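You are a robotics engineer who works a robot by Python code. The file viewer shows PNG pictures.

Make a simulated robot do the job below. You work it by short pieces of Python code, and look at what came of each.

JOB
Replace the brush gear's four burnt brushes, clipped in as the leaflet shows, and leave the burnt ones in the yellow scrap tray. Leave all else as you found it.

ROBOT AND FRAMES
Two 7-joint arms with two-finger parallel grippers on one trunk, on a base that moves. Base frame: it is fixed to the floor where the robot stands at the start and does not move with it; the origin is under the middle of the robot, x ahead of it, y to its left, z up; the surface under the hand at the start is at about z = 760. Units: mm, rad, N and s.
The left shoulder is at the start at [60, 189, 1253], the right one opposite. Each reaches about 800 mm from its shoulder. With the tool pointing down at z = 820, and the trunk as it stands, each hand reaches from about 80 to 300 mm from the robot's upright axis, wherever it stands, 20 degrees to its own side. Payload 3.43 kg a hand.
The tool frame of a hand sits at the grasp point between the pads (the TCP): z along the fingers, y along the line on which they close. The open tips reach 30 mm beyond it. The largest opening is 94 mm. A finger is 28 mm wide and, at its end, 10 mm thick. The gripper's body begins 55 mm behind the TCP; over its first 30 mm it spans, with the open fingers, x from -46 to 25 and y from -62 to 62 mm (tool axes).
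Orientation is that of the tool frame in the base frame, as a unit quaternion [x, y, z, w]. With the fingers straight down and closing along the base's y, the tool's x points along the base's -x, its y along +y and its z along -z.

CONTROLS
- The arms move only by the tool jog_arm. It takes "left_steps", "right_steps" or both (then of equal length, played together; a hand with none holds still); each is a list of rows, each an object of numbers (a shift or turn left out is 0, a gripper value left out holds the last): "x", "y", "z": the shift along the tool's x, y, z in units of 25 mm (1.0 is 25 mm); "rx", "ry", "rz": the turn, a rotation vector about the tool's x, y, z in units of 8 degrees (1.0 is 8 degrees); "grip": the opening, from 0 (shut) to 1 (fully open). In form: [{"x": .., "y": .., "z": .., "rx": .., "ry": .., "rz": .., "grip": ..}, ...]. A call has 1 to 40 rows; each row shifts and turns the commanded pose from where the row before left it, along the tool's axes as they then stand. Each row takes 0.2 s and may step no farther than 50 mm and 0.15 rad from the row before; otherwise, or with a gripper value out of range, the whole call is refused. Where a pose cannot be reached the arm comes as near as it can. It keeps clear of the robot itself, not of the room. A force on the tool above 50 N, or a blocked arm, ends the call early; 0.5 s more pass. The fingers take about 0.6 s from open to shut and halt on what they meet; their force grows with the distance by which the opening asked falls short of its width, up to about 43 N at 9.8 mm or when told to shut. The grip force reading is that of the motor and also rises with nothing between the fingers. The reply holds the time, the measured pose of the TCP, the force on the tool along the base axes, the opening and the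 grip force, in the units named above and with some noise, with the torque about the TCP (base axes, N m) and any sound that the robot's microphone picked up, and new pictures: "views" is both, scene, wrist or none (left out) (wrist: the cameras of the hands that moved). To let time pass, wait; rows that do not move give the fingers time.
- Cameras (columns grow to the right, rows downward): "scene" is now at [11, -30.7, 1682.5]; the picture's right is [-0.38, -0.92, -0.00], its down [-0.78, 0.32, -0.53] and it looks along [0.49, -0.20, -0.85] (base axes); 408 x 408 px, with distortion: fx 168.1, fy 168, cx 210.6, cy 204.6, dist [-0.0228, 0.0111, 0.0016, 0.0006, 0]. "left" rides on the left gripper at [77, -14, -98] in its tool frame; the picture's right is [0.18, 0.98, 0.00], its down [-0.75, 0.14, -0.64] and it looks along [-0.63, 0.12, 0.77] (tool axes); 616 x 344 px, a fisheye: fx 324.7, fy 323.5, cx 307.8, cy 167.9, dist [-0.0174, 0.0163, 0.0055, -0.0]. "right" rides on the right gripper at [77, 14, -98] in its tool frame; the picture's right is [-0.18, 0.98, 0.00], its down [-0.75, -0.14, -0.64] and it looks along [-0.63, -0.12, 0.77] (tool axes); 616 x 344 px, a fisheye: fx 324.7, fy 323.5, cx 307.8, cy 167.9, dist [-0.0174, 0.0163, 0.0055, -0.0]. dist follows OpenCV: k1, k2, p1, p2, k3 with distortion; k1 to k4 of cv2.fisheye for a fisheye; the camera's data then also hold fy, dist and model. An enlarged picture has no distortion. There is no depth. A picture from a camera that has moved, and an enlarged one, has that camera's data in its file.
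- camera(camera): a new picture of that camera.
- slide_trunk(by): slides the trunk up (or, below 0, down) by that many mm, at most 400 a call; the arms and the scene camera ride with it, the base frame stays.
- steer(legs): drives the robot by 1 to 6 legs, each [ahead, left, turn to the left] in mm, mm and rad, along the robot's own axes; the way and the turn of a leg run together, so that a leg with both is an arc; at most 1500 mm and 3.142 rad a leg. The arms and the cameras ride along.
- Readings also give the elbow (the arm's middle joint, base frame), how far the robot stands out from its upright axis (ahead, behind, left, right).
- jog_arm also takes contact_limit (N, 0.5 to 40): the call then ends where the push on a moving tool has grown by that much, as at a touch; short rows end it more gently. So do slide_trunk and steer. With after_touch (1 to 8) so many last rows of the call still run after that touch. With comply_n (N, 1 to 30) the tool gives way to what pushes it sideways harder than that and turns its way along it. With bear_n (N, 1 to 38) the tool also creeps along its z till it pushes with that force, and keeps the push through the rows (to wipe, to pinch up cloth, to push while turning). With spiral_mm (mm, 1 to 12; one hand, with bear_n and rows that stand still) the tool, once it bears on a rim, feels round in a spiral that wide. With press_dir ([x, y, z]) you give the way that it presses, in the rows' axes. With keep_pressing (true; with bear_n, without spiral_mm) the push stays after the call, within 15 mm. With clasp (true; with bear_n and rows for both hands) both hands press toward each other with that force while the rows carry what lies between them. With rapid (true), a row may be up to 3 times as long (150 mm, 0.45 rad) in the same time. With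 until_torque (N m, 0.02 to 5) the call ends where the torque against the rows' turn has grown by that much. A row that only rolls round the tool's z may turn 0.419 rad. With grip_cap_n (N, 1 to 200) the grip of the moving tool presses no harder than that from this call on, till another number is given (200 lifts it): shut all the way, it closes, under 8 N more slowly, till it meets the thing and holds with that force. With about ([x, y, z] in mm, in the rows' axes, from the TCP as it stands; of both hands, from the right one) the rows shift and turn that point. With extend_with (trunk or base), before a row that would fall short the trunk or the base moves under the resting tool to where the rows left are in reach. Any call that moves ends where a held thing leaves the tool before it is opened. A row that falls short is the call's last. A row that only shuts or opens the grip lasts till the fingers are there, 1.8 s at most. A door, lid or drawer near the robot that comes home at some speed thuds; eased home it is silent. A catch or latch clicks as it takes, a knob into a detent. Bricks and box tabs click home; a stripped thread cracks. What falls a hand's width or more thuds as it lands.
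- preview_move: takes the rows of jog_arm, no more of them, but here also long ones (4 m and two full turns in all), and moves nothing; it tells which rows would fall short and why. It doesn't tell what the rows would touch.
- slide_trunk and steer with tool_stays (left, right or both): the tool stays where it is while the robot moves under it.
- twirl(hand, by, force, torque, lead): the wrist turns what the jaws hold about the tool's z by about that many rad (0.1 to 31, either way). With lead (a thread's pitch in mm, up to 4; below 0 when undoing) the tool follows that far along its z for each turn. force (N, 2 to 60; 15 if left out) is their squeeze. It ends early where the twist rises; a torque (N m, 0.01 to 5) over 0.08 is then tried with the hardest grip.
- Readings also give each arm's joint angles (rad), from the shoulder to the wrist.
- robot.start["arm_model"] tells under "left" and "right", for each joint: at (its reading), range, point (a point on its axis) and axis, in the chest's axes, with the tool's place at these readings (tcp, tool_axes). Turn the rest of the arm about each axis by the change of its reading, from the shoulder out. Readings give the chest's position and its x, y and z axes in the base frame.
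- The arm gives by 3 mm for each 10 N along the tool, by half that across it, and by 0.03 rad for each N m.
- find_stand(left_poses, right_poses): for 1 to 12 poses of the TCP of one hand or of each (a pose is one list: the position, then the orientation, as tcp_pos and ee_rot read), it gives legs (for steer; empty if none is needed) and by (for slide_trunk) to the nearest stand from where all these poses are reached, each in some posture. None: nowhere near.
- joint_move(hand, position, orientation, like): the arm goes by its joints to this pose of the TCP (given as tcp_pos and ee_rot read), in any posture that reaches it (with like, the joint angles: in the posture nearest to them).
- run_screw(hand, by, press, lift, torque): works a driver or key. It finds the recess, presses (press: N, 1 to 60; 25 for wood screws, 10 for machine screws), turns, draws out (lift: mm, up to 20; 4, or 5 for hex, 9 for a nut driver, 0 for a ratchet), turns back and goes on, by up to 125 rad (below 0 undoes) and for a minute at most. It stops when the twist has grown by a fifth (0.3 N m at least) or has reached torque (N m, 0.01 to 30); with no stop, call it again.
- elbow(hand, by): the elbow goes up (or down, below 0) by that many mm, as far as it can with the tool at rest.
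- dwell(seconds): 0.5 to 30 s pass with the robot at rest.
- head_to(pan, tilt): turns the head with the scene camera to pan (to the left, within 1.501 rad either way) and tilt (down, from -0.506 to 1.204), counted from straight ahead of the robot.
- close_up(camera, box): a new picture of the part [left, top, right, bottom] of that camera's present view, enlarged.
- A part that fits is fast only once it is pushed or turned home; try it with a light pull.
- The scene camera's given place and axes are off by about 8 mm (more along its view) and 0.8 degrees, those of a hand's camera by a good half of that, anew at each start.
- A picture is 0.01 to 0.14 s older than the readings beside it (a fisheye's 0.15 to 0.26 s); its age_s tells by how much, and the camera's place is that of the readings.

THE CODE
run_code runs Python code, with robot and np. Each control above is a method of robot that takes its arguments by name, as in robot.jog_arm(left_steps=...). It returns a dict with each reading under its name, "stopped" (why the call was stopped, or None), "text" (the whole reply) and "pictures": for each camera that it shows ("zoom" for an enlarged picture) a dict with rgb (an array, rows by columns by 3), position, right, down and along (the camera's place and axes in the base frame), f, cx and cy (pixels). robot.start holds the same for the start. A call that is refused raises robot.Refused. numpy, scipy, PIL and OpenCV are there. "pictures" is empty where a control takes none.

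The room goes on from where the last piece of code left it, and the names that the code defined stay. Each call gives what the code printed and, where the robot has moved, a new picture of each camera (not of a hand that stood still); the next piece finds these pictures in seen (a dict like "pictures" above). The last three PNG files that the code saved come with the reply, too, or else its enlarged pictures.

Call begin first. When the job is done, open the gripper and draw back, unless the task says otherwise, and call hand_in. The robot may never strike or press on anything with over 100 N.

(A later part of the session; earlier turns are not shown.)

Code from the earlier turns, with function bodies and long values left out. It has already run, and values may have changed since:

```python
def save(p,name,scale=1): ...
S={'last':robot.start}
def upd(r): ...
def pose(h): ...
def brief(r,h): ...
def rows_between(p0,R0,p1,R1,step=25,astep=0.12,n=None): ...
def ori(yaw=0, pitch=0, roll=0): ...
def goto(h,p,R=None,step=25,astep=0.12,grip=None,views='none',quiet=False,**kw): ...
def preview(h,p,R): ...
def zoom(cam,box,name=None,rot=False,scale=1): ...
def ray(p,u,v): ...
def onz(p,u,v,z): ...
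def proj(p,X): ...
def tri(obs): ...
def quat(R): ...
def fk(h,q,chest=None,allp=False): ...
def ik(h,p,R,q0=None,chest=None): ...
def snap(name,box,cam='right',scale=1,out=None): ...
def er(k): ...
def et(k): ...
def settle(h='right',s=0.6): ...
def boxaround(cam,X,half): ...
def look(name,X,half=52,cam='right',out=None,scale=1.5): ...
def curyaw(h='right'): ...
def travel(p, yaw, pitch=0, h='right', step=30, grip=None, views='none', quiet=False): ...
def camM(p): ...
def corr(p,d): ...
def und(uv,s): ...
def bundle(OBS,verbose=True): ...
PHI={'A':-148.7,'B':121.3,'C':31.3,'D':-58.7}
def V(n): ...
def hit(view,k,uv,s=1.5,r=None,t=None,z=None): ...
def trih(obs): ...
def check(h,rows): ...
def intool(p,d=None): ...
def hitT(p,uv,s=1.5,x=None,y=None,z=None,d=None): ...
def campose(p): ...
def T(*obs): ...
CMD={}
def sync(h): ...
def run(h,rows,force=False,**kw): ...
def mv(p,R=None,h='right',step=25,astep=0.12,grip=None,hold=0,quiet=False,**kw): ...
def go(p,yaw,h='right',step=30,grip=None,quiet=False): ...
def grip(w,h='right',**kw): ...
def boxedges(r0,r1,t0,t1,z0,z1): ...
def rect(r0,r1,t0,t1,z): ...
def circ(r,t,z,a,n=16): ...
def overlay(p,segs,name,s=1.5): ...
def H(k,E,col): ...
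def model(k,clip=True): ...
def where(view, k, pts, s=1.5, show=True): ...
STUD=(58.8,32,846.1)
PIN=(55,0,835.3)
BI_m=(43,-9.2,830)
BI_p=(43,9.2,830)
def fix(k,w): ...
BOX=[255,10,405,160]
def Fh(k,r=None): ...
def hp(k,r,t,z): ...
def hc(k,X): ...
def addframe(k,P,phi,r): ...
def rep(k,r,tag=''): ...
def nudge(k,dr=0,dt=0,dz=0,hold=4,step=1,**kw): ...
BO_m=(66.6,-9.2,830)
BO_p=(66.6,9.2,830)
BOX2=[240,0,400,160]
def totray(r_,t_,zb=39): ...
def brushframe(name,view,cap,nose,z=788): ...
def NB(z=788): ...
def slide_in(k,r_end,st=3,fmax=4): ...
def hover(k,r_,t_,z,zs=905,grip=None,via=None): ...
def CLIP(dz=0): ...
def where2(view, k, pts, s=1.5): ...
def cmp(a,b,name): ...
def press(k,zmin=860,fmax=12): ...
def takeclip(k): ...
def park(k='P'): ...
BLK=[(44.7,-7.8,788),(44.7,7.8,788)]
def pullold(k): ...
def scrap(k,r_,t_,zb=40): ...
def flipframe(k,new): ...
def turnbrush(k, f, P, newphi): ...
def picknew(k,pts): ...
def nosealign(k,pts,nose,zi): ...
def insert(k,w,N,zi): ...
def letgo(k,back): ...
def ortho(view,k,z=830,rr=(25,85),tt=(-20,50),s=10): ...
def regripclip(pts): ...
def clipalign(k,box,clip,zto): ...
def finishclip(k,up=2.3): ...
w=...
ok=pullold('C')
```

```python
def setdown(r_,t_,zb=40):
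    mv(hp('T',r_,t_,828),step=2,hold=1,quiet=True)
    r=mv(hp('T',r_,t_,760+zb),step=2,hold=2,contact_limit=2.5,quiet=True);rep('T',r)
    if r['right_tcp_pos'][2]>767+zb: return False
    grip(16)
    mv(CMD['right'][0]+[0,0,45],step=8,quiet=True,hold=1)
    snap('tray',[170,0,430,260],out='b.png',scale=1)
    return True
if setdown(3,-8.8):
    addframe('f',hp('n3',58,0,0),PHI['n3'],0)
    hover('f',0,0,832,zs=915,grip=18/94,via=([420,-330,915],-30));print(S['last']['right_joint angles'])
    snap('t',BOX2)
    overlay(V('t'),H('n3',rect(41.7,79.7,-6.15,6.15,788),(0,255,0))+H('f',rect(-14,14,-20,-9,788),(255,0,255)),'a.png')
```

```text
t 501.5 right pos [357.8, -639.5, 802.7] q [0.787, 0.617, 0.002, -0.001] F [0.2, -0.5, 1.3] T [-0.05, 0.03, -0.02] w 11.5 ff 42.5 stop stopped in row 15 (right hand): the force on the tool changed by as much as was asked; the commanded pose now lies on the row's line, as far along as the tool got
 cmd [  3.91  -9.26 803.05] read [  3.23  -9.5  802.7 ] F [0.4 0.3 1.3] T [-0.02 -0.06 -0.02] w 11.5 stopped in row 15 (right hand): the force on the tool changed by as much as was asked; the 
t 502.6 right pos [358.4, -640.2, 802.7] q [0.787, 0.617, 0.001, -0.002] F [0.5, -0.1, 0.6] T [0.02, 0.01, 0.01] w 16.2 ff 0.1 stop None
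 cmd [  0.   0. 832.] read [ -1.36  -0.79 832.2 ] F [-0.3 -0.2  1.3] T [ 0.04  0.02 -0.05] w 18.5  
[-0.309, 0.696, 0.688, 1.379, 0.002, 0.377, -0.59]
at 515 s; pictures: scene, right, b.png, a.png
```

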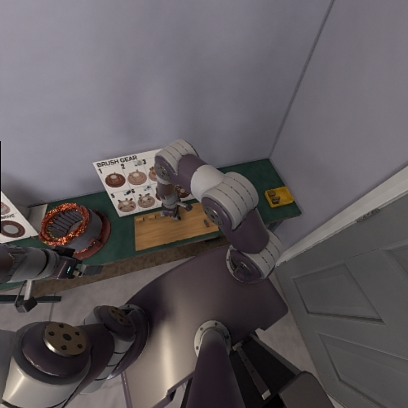

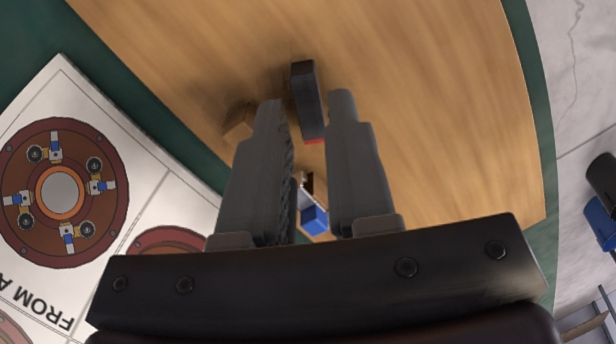

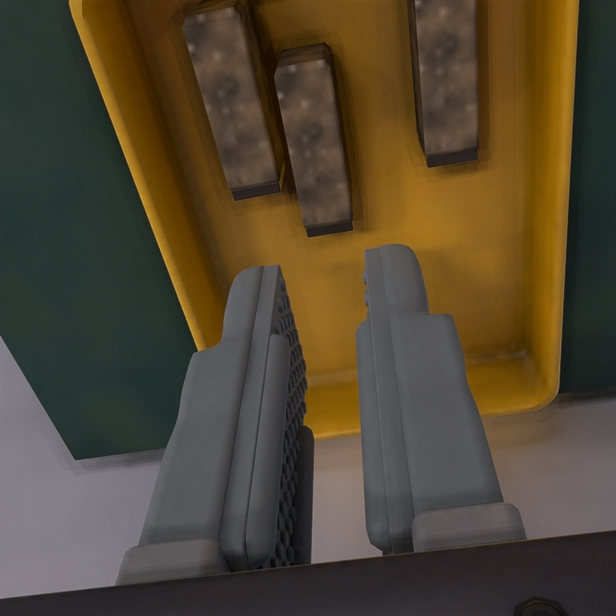

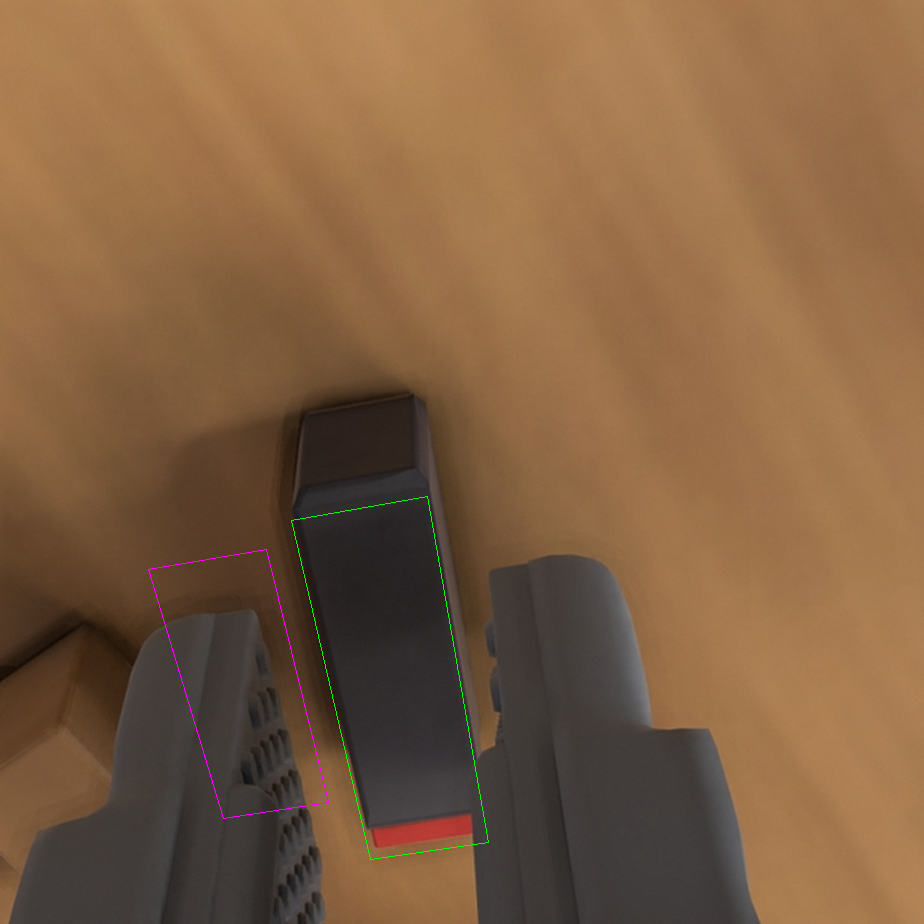

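```python
w,q=where('t','n3',list(zip(NB()[:3],[(292,514),(429,488),(366,829)])))
CMD['right']=(hp('n3',*w),CMD['right'][1])
def turnbrush(k,f,P,newphi,rg=60):
    mv(hp(f,0,0,824),step=4,hold=1,quiet=True)
    r=mv(hp(f,0,0,806),step=3,hold=2,contact_limit=3,quiet=True);rep(f,r)
    if r['stopped']:return False
    r=grip(0)
    if not 10<r['right_grip_width']<12.5:return False
    mv(hp(f,0,0,840),step=8,quiet=True)
    y=PHI[f]+(newphi-PHI[k])
    go([P[0],P[1],840],y,quiet=True);settle(s=0.5);sync('right')
    mv([P[0],P[1],811],ori(y),step=6,hold=1,quiet=True)
    r=mv([P[0],P[1],802],step=1,hold=2,contact_limit=2,quiet=True)
    grip(20)
    addframe(k,CMD['right'][0],newphi,rg)
    mv(CMD['right'][0]+[0,0,35],step=8,quiet=True)
    return True
if turnbrush('n3','f',(470,-80),35,58):
    hover('n3',83.6,0,830,zs=850,grip=20/94);print(S['last']['right_joint angles'])
    snap('t',BOX2,out='a.png',scale=1.5)
```

```text
TCP in n3 [ 57.52   0.89 832.49] cmd [ 58.  -0. 832.] read [ 56.64  -0.79 832.2 ] cam [ 57.18   1.03 831.48] res [ 0.4 -1.6 -0.5  0.2  0.9  2.3] rot err mrad [ 0.67 -0.92  1.32]
 cmd [  0.   0. 806.] read [  0.38  -1.07 805.  ] F [-0.2 -0.8  0.5] T [-0.03 -0.01 -0.03] w 18.5  
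t 518.9 right pos [520.1, -77.3, 804.8] q [-0.436, 0.9, 0.001, -0.001] F [-0.2, -0.4, 1.7] T [0.04, 0.02, 0.01] w 11.3 ff 43.4 stop None
t 525.5 right pos [469.9, -79.6, 805.3] q [-0.299, 0.954, 0.001, 0.002] F [0.1, -0.2, -0.4] T [-0.02, 0.04, 0.03] w 11.3 ff 43.6 stop stopped in row 9 (right hand): the force on the tool changed by as much as was asked; the commanded pose now lies on the row's line, as far along as the tool got
t 526.6 right pos [469.6, -78.4, 805.9] q [-0.299, 0.954, 0.001, 0.001] F [0.1, 0.2, -0.1] T [-0.01, 0.0, 0.0] w 20.2 ff 0.0 stop None
 cmd [ 83.6   0.  830. ] read [ 85.62  -0.68 829.3 ] F [ 0.4 -0.5  0.6] T [-0.01 -0.04  0.  ] w 20.2  
[-0.363, 0.651, 0.728, 1.449, 0.012, 0.312, -0.262]
at 532 s; pictures: scene, right, a.png
```

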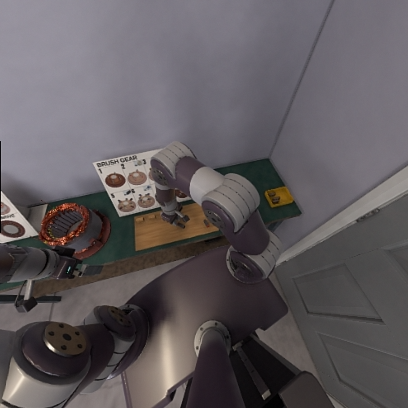

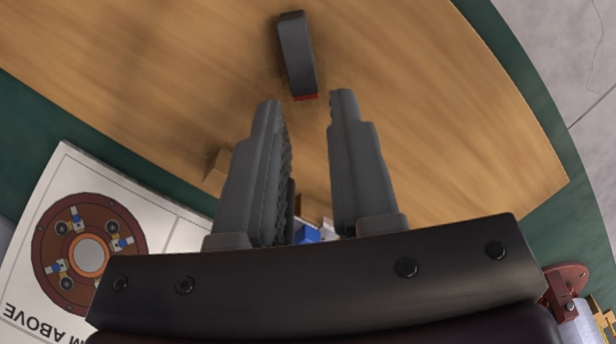

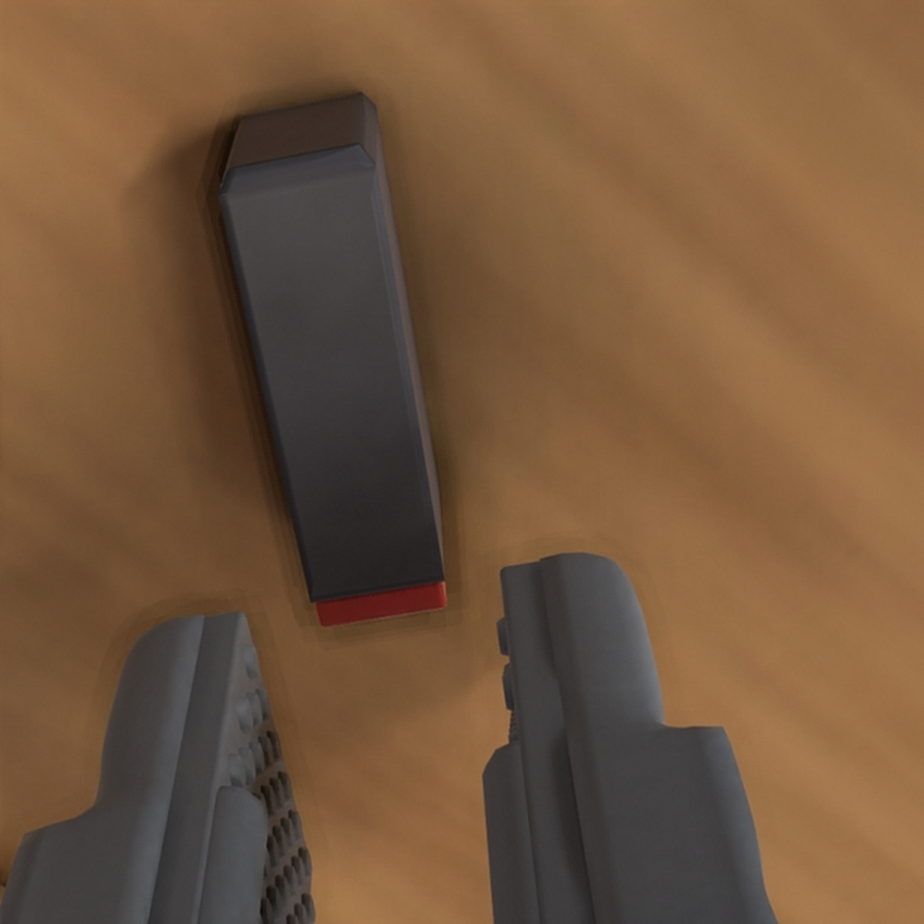

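```python
zg=picknew('n3',[(219,197),(375,167),(310,602),(443,579)])
if zg:
    ZI=zg+39.5
    hover('C',115,0,ZI,zs=915,via=([500,-230,915],33));print(S['last']['right_joint angles'])
    snap('t',BOX2,out='a.png',scale=1.5)
```

```text
TCP in n3 [ 85.12   0.98 829.76] phi 34.71 dyaw -0.29 res [-0.6 -2.2 -0.4 -1.9  0.5  2.3  0.7  3.5] rot err mrad [-4.09 -1.   -6.84]
 cmd [ 83.6   0.  806.3] read [ 82.84  -0.37 805.3 ] F [-0.1  0.3  1.2] T [-0.   -0.04  0.03] w 20.2  
t 535.7 right pos [490.5, -66.3, 805.5] q [-0.298, 0.955, -0.002, 0.002] F [-0.1, -0.9, -0.3] T [0.02, 0.0, 0.0] w 11.6 ff 43.5 stop None
grasp z 805.3 805.0317248892586 805.5 805.2491099043907 805.4761669587299
 cmd [115.     0.   844.98] read [114.73  -1.   844.7 ] F [-0.1  0.3  0.9] T [ 0.01 -0.03  0.01] w 11.6  
[0.374, 0.883, 0.51, 1.145, 0.01, 0.604, -0.927]
at 545 s; pictures: scene, right, b.png, a.png
```

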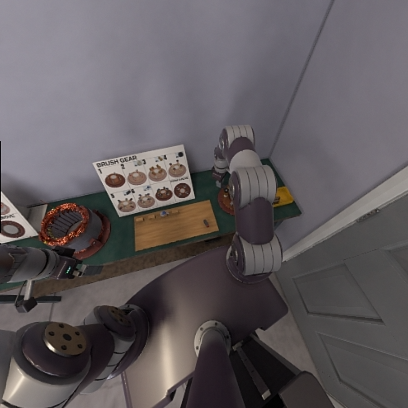

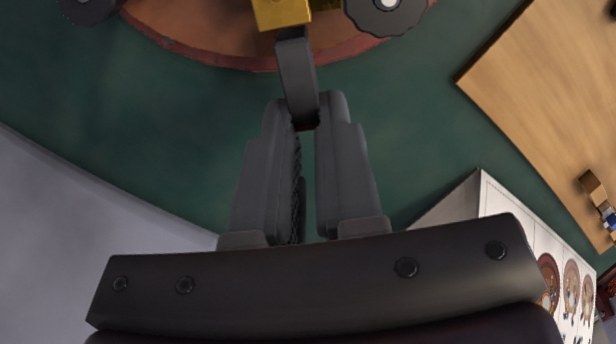

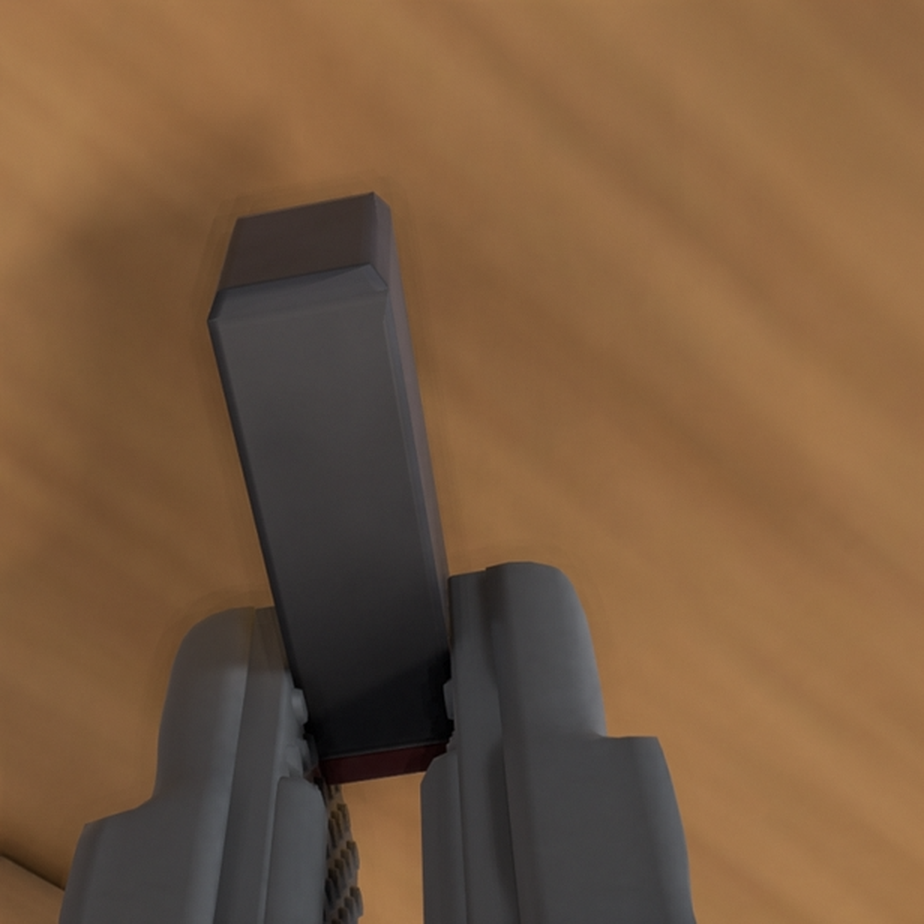

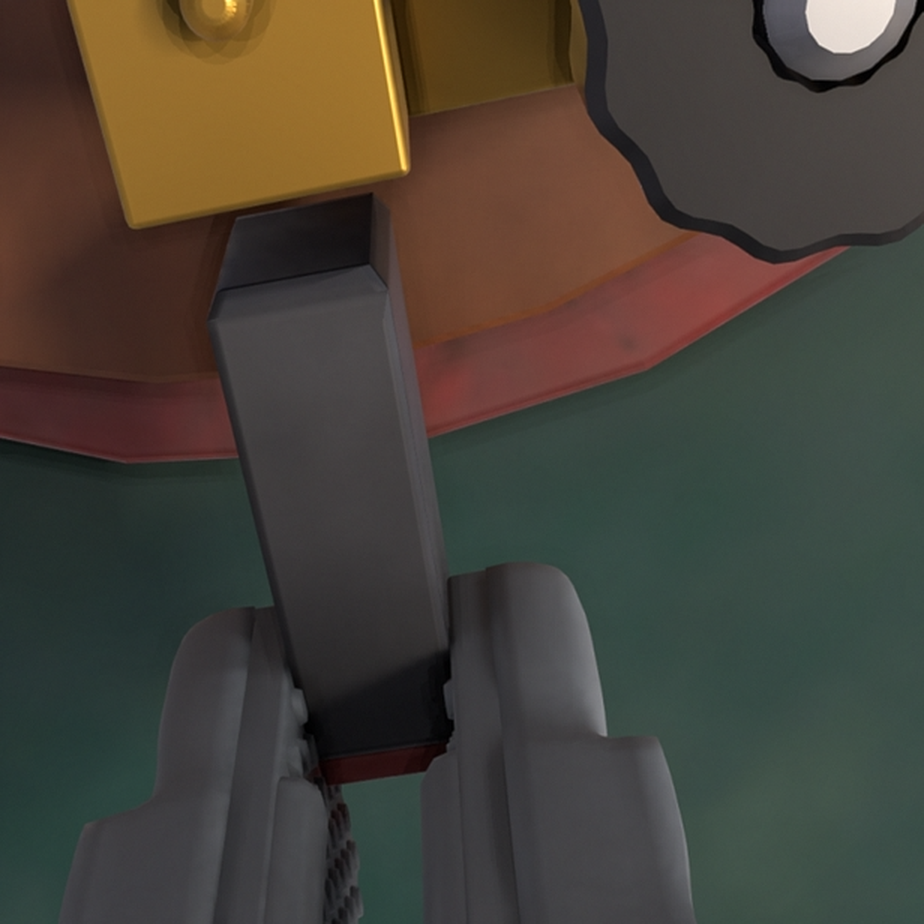

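```python
for v,k,b,n in[('oldC_out','C',[(138,209),(414,155)],[(212,288),(391,260)]),('oldD_out','D',[(141,223),(417,171)],[(209,294),(389,263)])]:
    w,q=where(v,k,list(zip([BO_m,BO_p],b)));print(np.mean([hit(q,k,uv,z=w[2]-19.8) for uv in n],0))
w,N=nosealign('C',[(BO_m,(129,230)),(BO_p,(411,174))],[(207,322),(389,290)],ZI)
r=mv(hp('C',w[0]-(N[0]-70.8),w[1]-N[1]+0.3,ZI),step=1,hold=3,quiet=True,contact_limit=4);rep('C',r)
snap('t',BOX2,out='a.png',scale=1.5)
```

```text
TCP in C [115.8   -0.17 847.98] cmd [115.     0.   844.98] read [115.93  -1.14 847.3 ] cam [117.31  -0.68 848.1 ] res [-1.9 -0.3  2.2  0. ] rot err mrad [ 1.35  6.75 -4.62]
[ 72.91   0.28 828.18]
TCP in D [115.06  -0.49 847.06] cmd [ -0.   115.   844.98] read [114.74  -1.36 846.8 ] cam [114.97  -1.45 846.  ] res [-2.2  1.   2.7 -0.7] rot err mrad [ 0.38  2.67 -0.85]
[ 72.46  -0.07 827.26]
TCP in C [115.34  -0.3  845.08] cmd [115.     0.   844.98] read [114.73  -1.   844.7 ] cam [116.3   -0.01 844.32] res [-2.2  0.3  2.2 -0.2] rot err mrad [-3.58 -4.74  1.61]
nose [ 73.81   0.15 827.6 ]
 cmd [112.32  -0.15 844.98] read [112.96   0.9  843.9 ] F [-0.  -0.2  0.7] T [ 0.04  0.02 -0.01] w 11.6
at 547 s; pictures: scene, right, a.png
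```

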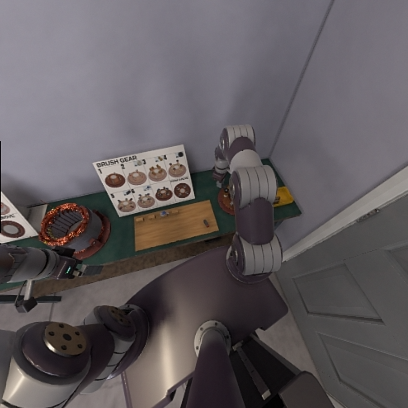

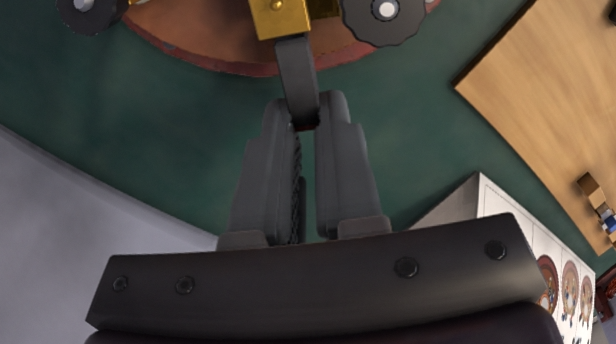

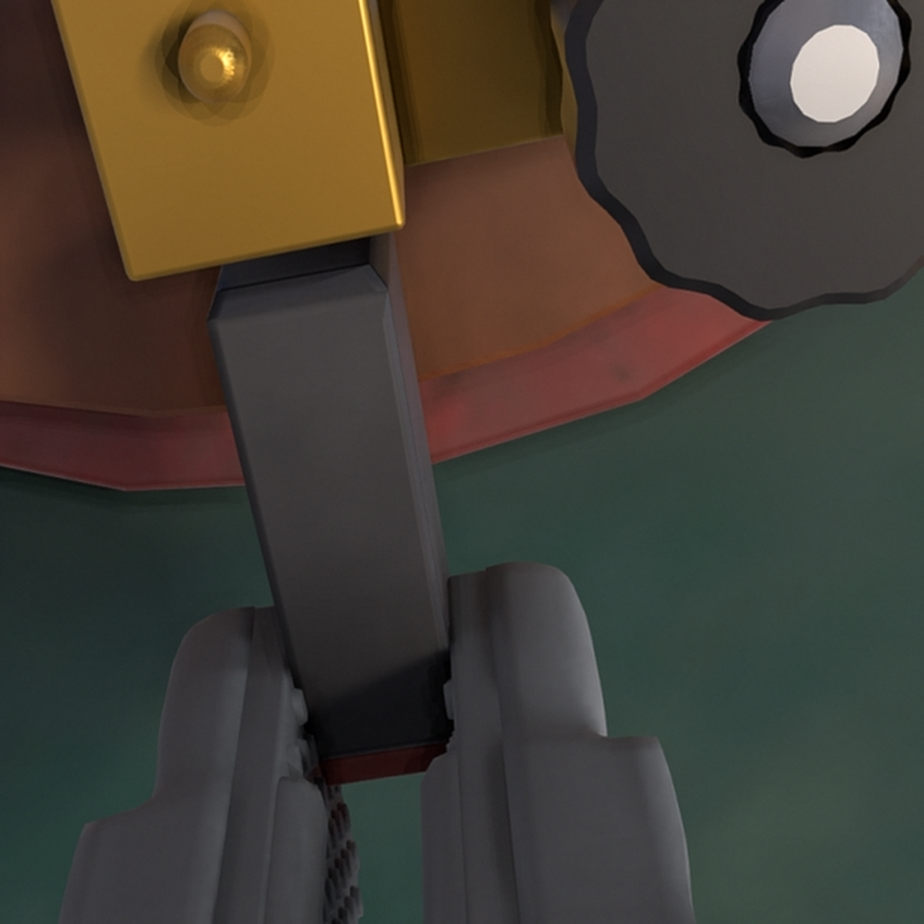

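```python
w,N=nosealign('C',[(STUD,(835,73)),(PIN,(212,68)),(BO_m,(129,281)),(BO_p,(405,228))],[(207,322),(389,290)],ZI)
N[1]-=0.25
ok=insert('C',w,N,ZI);print(ok)
snap('t',BOX,out='a.png',scale=1.5)
```

```text
TCP in C [112.57   0.47 844.42] cmd [112.32  -0.15 844.98] read [112.96   0.9  843.9 ] cam [112.24   0.49 844.88] res [-0.8 -0.2  0.7  1.3 -2.8  0.1  2.9 -1.3] rot err mrad [-3.46 -4.2   2.25]
nose [ 71.05   0.94 826.95]
 cmd [111.53  -0.22 844.98] read [111.03  -0.15 845.5 ] F [ 0.2 -0.   0.3] T [ 0.01 -0.01 -0.01] w 11.6  
 cmd [110.03  -0.22 844.98] read [109.21  -0.45 845.6 ] F [ 0.1 -0.4  0.2] T [-0.    0.01  0.02] w 11.6  
 cmd [108.53  -0.22 844.98] read [107.04  -1.13 845.8 ] F [-0.   0.7  0.1] T [ 0.03  0.03 -0.01] w 11.6  
 cmd [107.03  -0.22 844.98] read [105.62   1.15 847.7 ] F [ 2.2 -1.4  1. ] T [-0.01 -0.01  0.07] w 11.6  
 cmd [105.53  -0.42 844.98] read [104.34  -0.18 846.1 ] F [-0.3  0.3  1.3] T [-0.02  0.03 -0.02] w 11.6  
 cmd [101.53  -0.42 845.24] read [101.05  -0.4  845.9 ] F [0.7 0.3 0.4] T [ 0.01  0.   -0.02] w 11.6  
 cmd [ 97.53  -0.42 845.24] read [ 96.56   0.1  846.8 ] F [ 0.4 -0.7 -0.8] T [ 0.02  0.02 -0.01] w 11.6  
 cmd [ 93.53  -0.42 845.24] read [ 92.79   0.64 846.9 ] F [ 0.3 -0.2  0.5] T [ 0.01 -0.03  0.02] w 11.6  
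 cmd [ 89.53  -0.42 845.24] read [ 89.78  -0.46 844.8 ] F [-1.7  0.7  0.8] T [ 0.01 -0.01 -0.01] w 11.6  
 cmd [ 85.53  -0.42 845.24] read [ 84.65  -0.03 845.3 ] F [-0.3  0.2  0.2] T [-0.01  0.01 -0.03] w 11.6  
 cmd [ 85.33  -0.42 845.24] read [ 84.74  -0.09 845.4 ] F [0.1 0.2 0.1] T [ 0.03 -0.01 -0.05] w 11.6  
 cmd [ 84.53  -0.42 845.24] read [ 84.67  -0.39 846.6 ] F [0.8 1.  0. ] T [ 0.01 -0.06 -0.04] w 11.6  
 cmd [ 83.73  -0.42 845.24] read [ 84.08  -0.39 846.6 ] F [-0.4 -0.1 -0.7] T [-0.01 -0.    0.02] w 11.6  
 cmd [ 82.93  -0.42 845.24] read [ 82.83  -0.33 846.9 ] F [-0.2  0.4 -0.2] T [-0.03 -0.04 -0.03] w 11.6  
 cmd [ 82.13  -0.42 845.24] read [ 82.59  -0.54 846.9 ] F [0.7 1.2 0.4] T [ 0.03  0.02 -0.03] w 11.6  
 cmd [ 81.33  -0.42 845.24] read [ 82.45  -0.57 846.9 ] F [2.7 0.7 0.2] T [ 0.02 -0.02 -0.1 ] w 11.6  
expected end 82.8257267153091
True
at 566 s; pictures: scene, right, a.png
```

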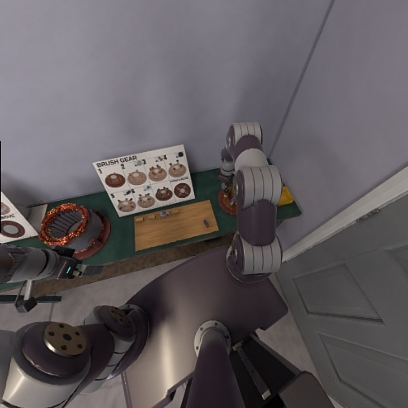

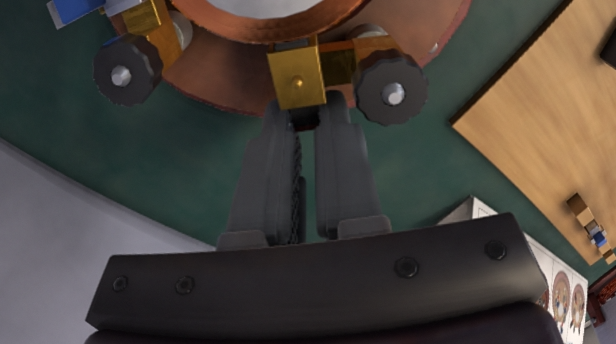

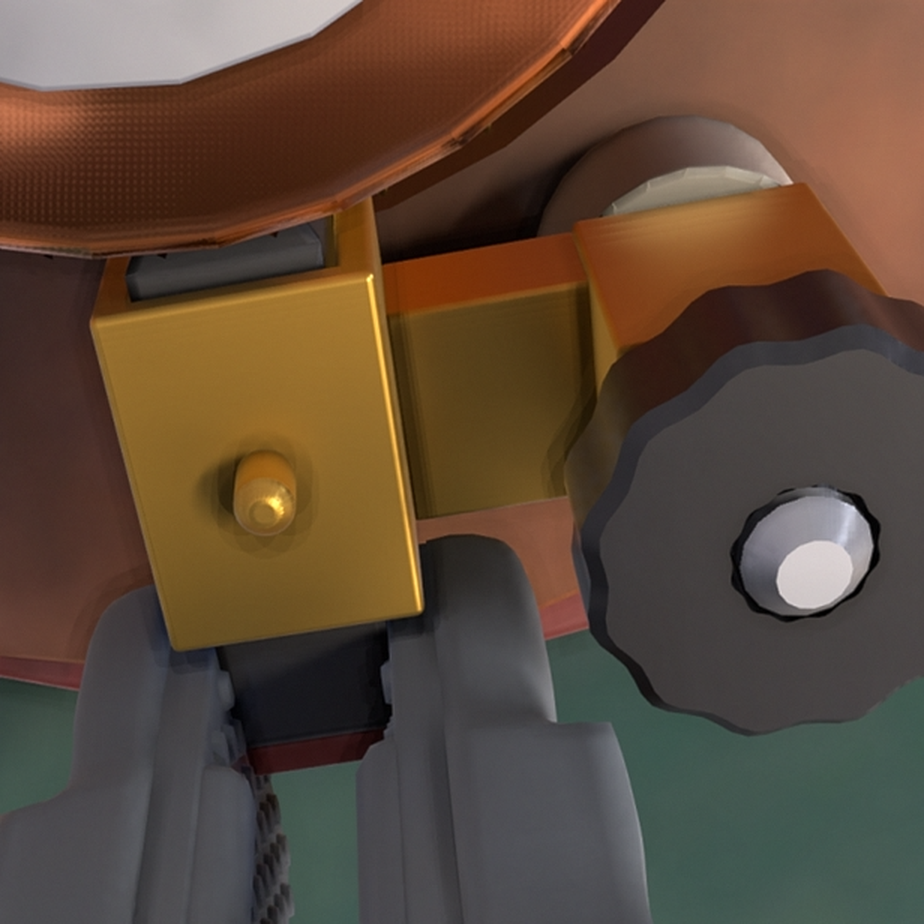

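```python
b=0.6
for i in range(3):
    r=nudge('C',dr=-0.5,hold=4);b+=0.4
    if Fh('C')[0][0]>4:break
letgo('C',b)
hover('K',78.6,0,845,zs=915,grip=18/94,via=([520,-210,915],-35))
snap('t',BOX,out='a.png',scale=1.5)
```

```text
cmd [ 80.83  -0.42 845.24] read [ 82.37  -0.52 847.  ] F [ 3.2  0.6 -0.7] T [ 0.03 -0.09  0.  ] w 11.6  
 cmd [ 80.33  -0.42 845.24] read [ 82.4   -0.66 846.9 ] F [6.2 1.4 0.9] T [-0.01 -0.06 -0.06] w 11.6  
 cmd [ 81.73  -0.42 845.24] read [ 82.49  -0.71 846.8 ] F [3.  1.  1.4] T [ 0.02 -0.04 -0.06] w 11.6  
t 569.9 right pos [547.3, -387.2, 847.0] q [-0.268, 0.963, 0.003, 0.0] F [-0.5, 1.3, 3.4] T [0.04, 0.07, -0.03] w 15.3 ff 0.1 stop None
 cmd [ 81.73  -0.42 845.24] read [ 80.46  -1.35 847.  ] F [0.2 1.4 3.4] T [ 0.07  0.04 -0.03] w 15.3  
 cmd [ 84.23  -0.42 847.24] read [ 84.47   1.01 847.2 ] F [-0.   0.5  0.3] T [-0.   -0.02  0.  ] w 15.2  
 cmd [ 83.5  -0.  872.5] read [ 82.59  -0.54 872.4 ] F [0.3 0.2 0.6] T [ 0.03  0.01 -0.01] w 15.2  
 cmd [ 78.6  -0.  845. ] read [ 78.28  -0.36 845.5 ] F [-0.8  0.1 -0.1] T [ 0.03 -0.02  0.02] w 18.6
at 582 s; pictures: scene, right, b.png, a.png
```

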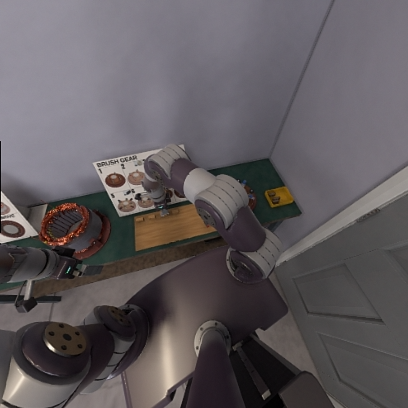

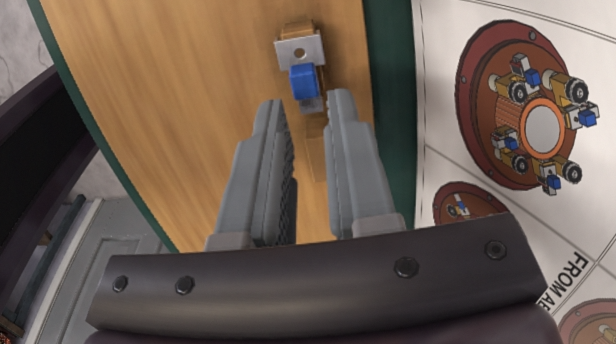

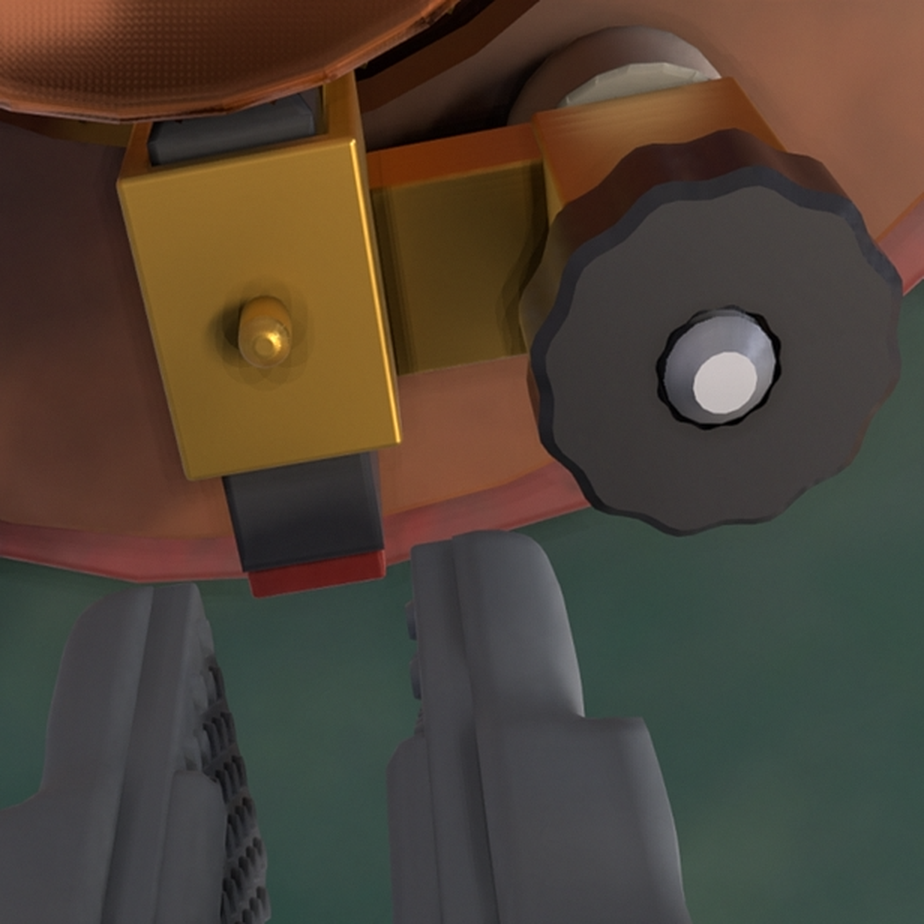

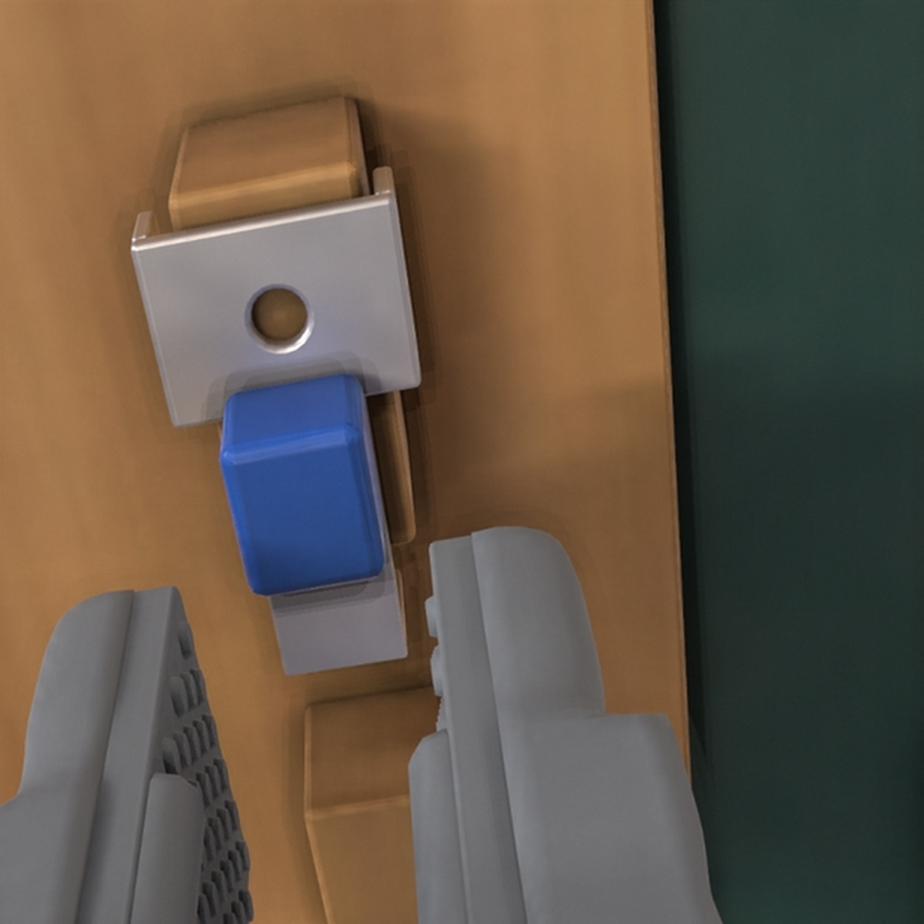

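```python
if regripclip([(131,249),(395,195),(174,427),(421,385),(285,676),(408,657)]):
    hover('C',79,0,882,zs=915,via=([520,-210,915],-35))
    snap('t',BOX,out='a.png',scale=1.5)
```

```text
TCP in K [ 79.48   0.23 845.19] phi -103.75 dyaw 0.05 res [-0.7 -1.  -0.1  2.2 -0.4  0.3  0.6 -0.4  0.2 -0.7  0.4 -0.8] rot err mrad [-1.38 -1.42 -2.2 ]
 cmd [ 78.4   0.  822.9] read [ 78.98  -0.26 823.  ] F [ 1.  -0.9  0.2] T [-0.06  0.02  0.  ] w 18.6  
t 585.5 right pos [567.8, -38.8, 822.7] q [0.788, 0.615, 0.001, -0.002] F [0.6, 0.8, -0.1] T [0.0, -0.02, 0.0] w 10.7 ff 42.8 stop None
 cmd [ 79.  -0. 882.] read [ 78.6    0.02 880.9 ] F [ 0.5 -0.7 -0.1] T [-0.   -0.02  0.  ] w 10.7
at 595 s; pictures: scene, right, a.png
```

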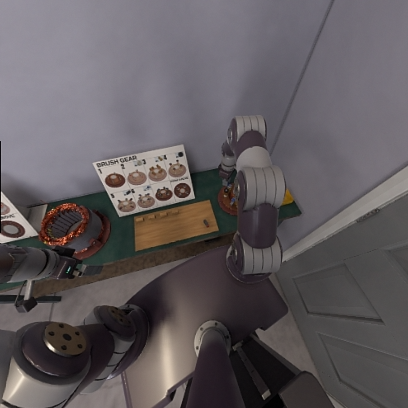

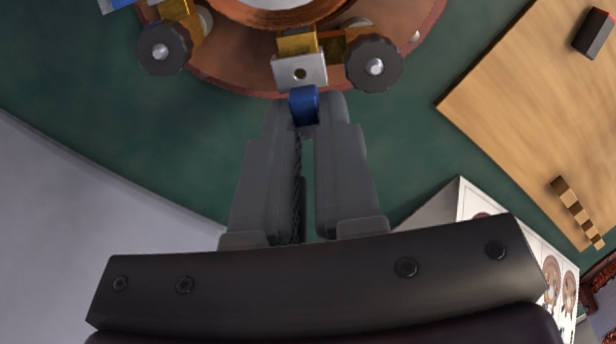

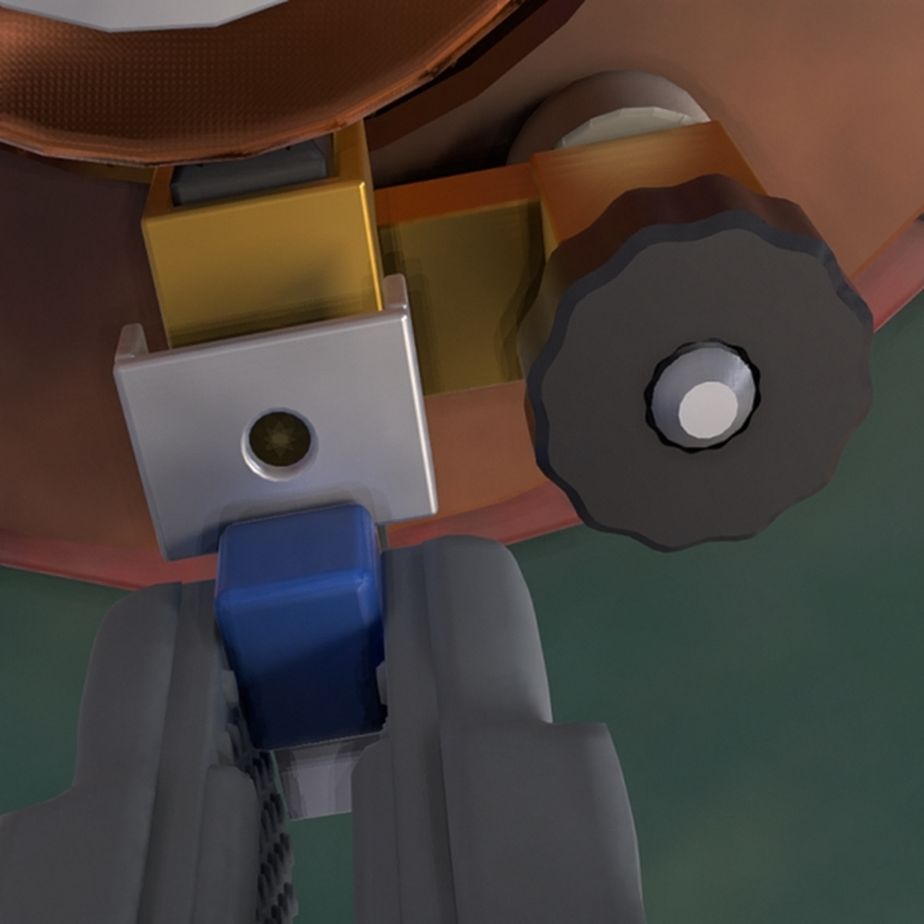

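```python
clipalign('C',[(141,220),(368,179)],[(114,367),(411,307)],872.5)
snap('t',BOX,out='a.png',scale=1.5)
```

```text
TCP in C [ 78.47  -0.02 880.66] cmd [ 79.  -0. 882.] read [ 78.6    0.02 880.9 ] cam [ 77.59   0.43 879.78] res [-1.   1.3  0.9 -0.9] rot err mrad [-2.58  2.33  2.9 ]
clip front [array([ 47.46, -10.72, 848.26]), array([ 47.09,  11.16, 848.26])]
 cmd [ 77.94  -0.24 879.96] read [ 78.55  -0.07 880.9 ] F [ 0.2  0.2 -0.2] T [-0.01  0.04 -0.02] w 10.7  
 cmd [ 77.94  -0.24 872.5 ] read [ 78.53  -0.29 873.2 ] F [ 0.5  0.4 -1.1] T [ 0.02 -0.01  0.01] w 10.7
at 598 s; pictures: scene, right, a.png
```

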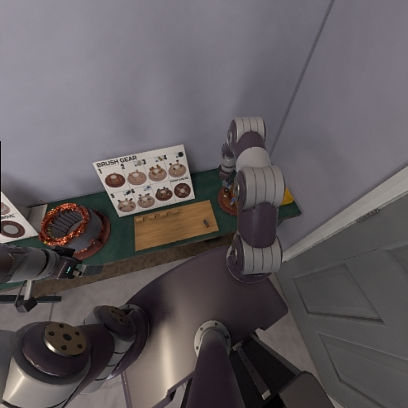

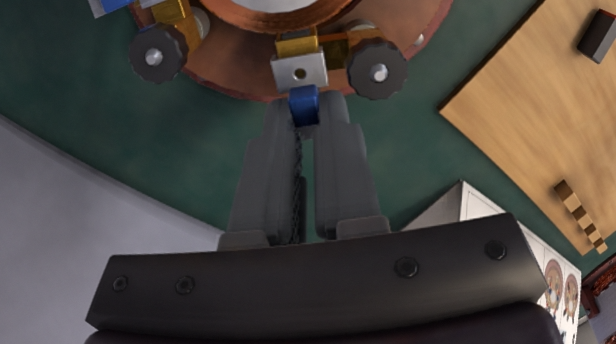

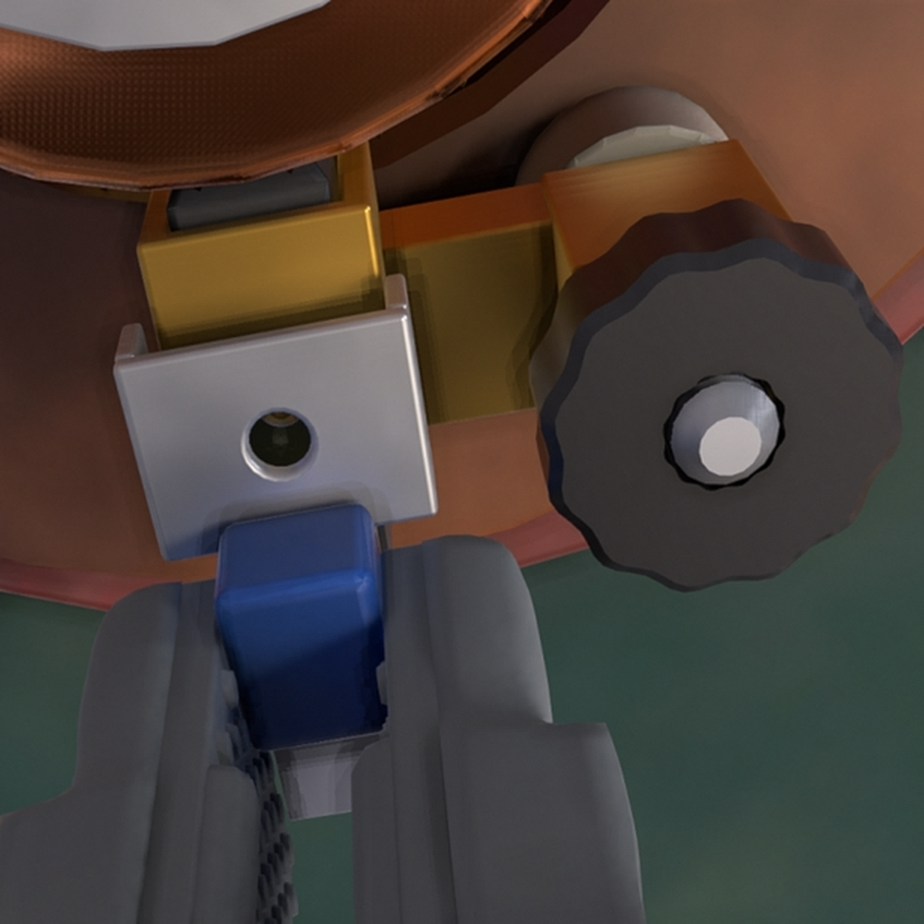

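```python
clipalign('C',[(136,248),(375,203)],[(114,367),(411,307)],873)
press('C',fmax=6)
snap('t',BOX,out='a.png',scale=1.5)
```

```text
TCP in C [ 78.76  -0.43 873.18] cmd [ 77.94  -0.24 872.5 ] read [ 78.53  -0.29 873.2 ] cam [ 78.45  -0.81 872.85] res [-0.3  0.4  0.4 -0.2] rot err mrad [-4.    3.8   2.33]
clip front [array([ 47.72, -11.1 , 840.78]), array([ 47.34,  10.78, 840.78])]
 cmd [ 77.97  -0.27 872.48] read [ 76.87  -0.33 872.4 ] F [ 0.4  1.2 -0.5] T [-0.03 -0.01  0.03] w 10.7  
 cmd [ 77.97  -0.27 871.48] read [ 77.58  -0.88 871.9 ] F [-0.2  0.2  0.1] T [-0.02  0.02  0.01] w 10.7  
 cmd [ 77.97  -0.27 870.48] read [ 77.76   0.18 869.9 ] F [ 0.3  1.  -0.1] T [ 0.04 -0.01 -0.01] w 10.7  
 cmd [ 77.97  -0.27 869.48] read [ 77.12  -0.49 868.9 ] F [-0.2 -0.5  0.1] T [0.01 0.01 0.02] w 10.7  
 cmd [ 77.97  -0.27 868.48] read [ 77.12   0.1  867.2 ] F [-0.3 -0.1 -0.1] T [0.01 0.   0.01] w 10.7  
 cmd [ 77.97  -0.27 867.48] read [ 77.97   0.52 865.9 ] F [-0.6 -0.7 -0.6] T [ 0.02 -0.    0.  ] w 10.7  
 cmd [ 77.97  -0.27 866.48] read [ 76.98  -0.52 864.9 ] F [-0.8  0.   0.3] T [ 0.01 -0.01  0.02] w 10.7  
 cmd [ 77.97  -0.27 865.48] read [ 76.98  -0.52 864.9 ] F [-0.4 -0.6 -0.5] T [-0.03 -0.04 -0.01] w 10.7  
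 cmd [ 77.97  -0.27 864.48] read [ 76.74  -0.72 864.4 ] F [-0.6 -0.2  3.2] T [-0.01  0.06  0.01] w 10.7  ['heard: snap']
 cmd [ 77.97  -0.27 863.48] read [ 76.61  -0.76 864.4 ] F [-0.7  1.9  6.7] T [0.09 0.23 0.02] w 10.7
at 607 s; pictures: scene, right, a.png
```

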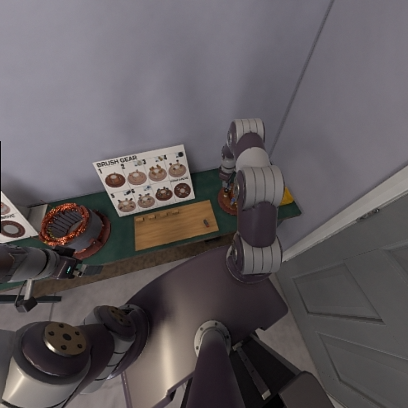

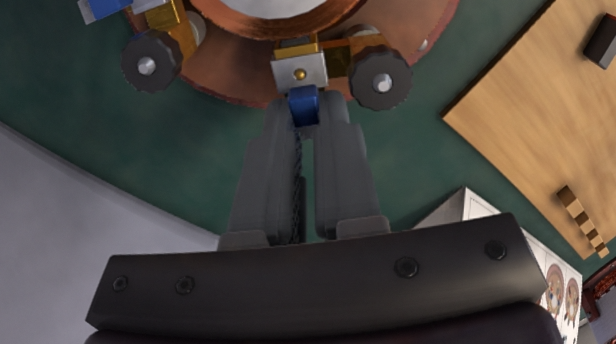

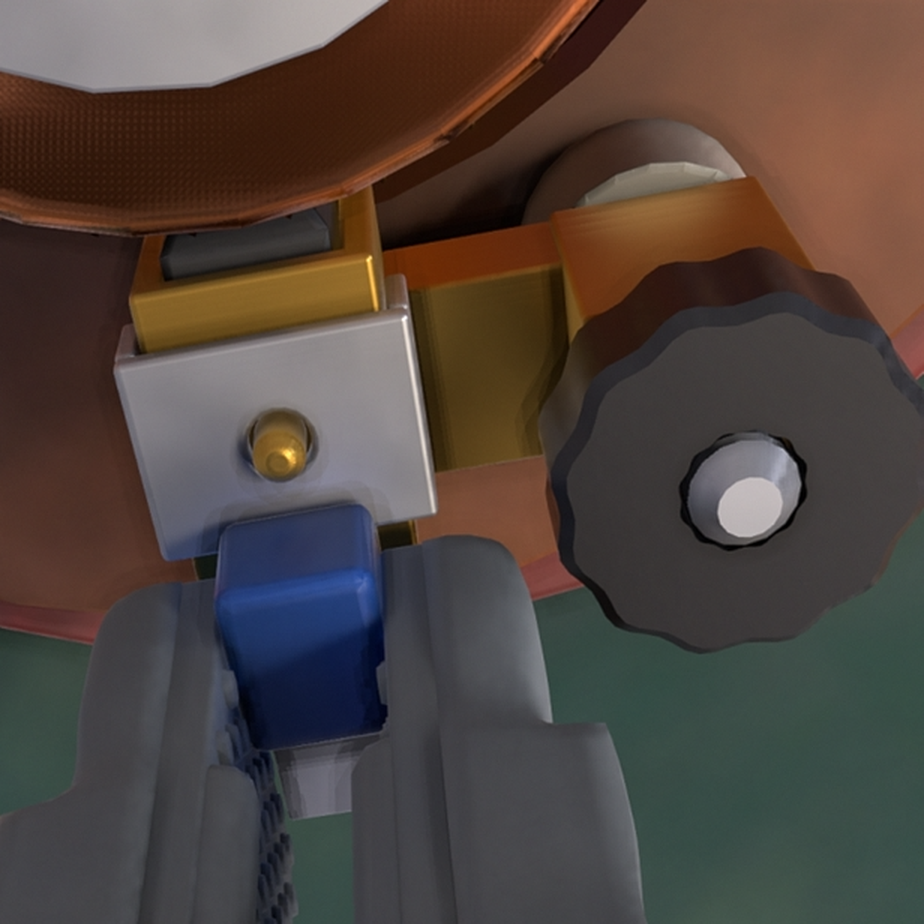

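```python
finishclip('C',2.0)
hover('B',78.5,0,879,grip=16/94);print(S['last']['right_joint angles'])
snap('t',BOX,out='a.png',scale=1.5)
```

```text
cmd [ 77.97  -0.27 865.48] read [ 76.57  -0.62 864.6 ] F [-0.2  0.7  1.5] T [-0.    0.13  0.03] w 10.7  
t 608.7 right pos [544.5, -387.0, 865.2] q [-0.27, 0.963, 0.001, 0.001] F [0.0, 0.6, -0.4] T [0.0, -0.02, 0.0] w 15.6 ff 0.0 stop None
 cmd [ 77.97  -0.27 865.48] read [ 78.17   0.28 865.2 ] F [ 0.3  0.5 -0.4] T [-0.01 -0.02  0.  ] w 15.6  
 cmd [ 77.97  -0.27 883.48] read [ 77.62  -1.02 883.2 ] F [-0.  -0.4 -0.1] T [0.01 0.   0.02] w 15.6  
 cmd [ 78.5  -0.  879. ] read [ 79.52  -0.78 878.6 ] F [-0.7  0.3 -0.2] T [ 0.02 -0.   -0.03] w 15.6  
[0.501, 0.417, 0.759, 1.665, 0.014, 0.298, -2.632]
at 616 s; pictures: scene, right, b.png, a.png
```

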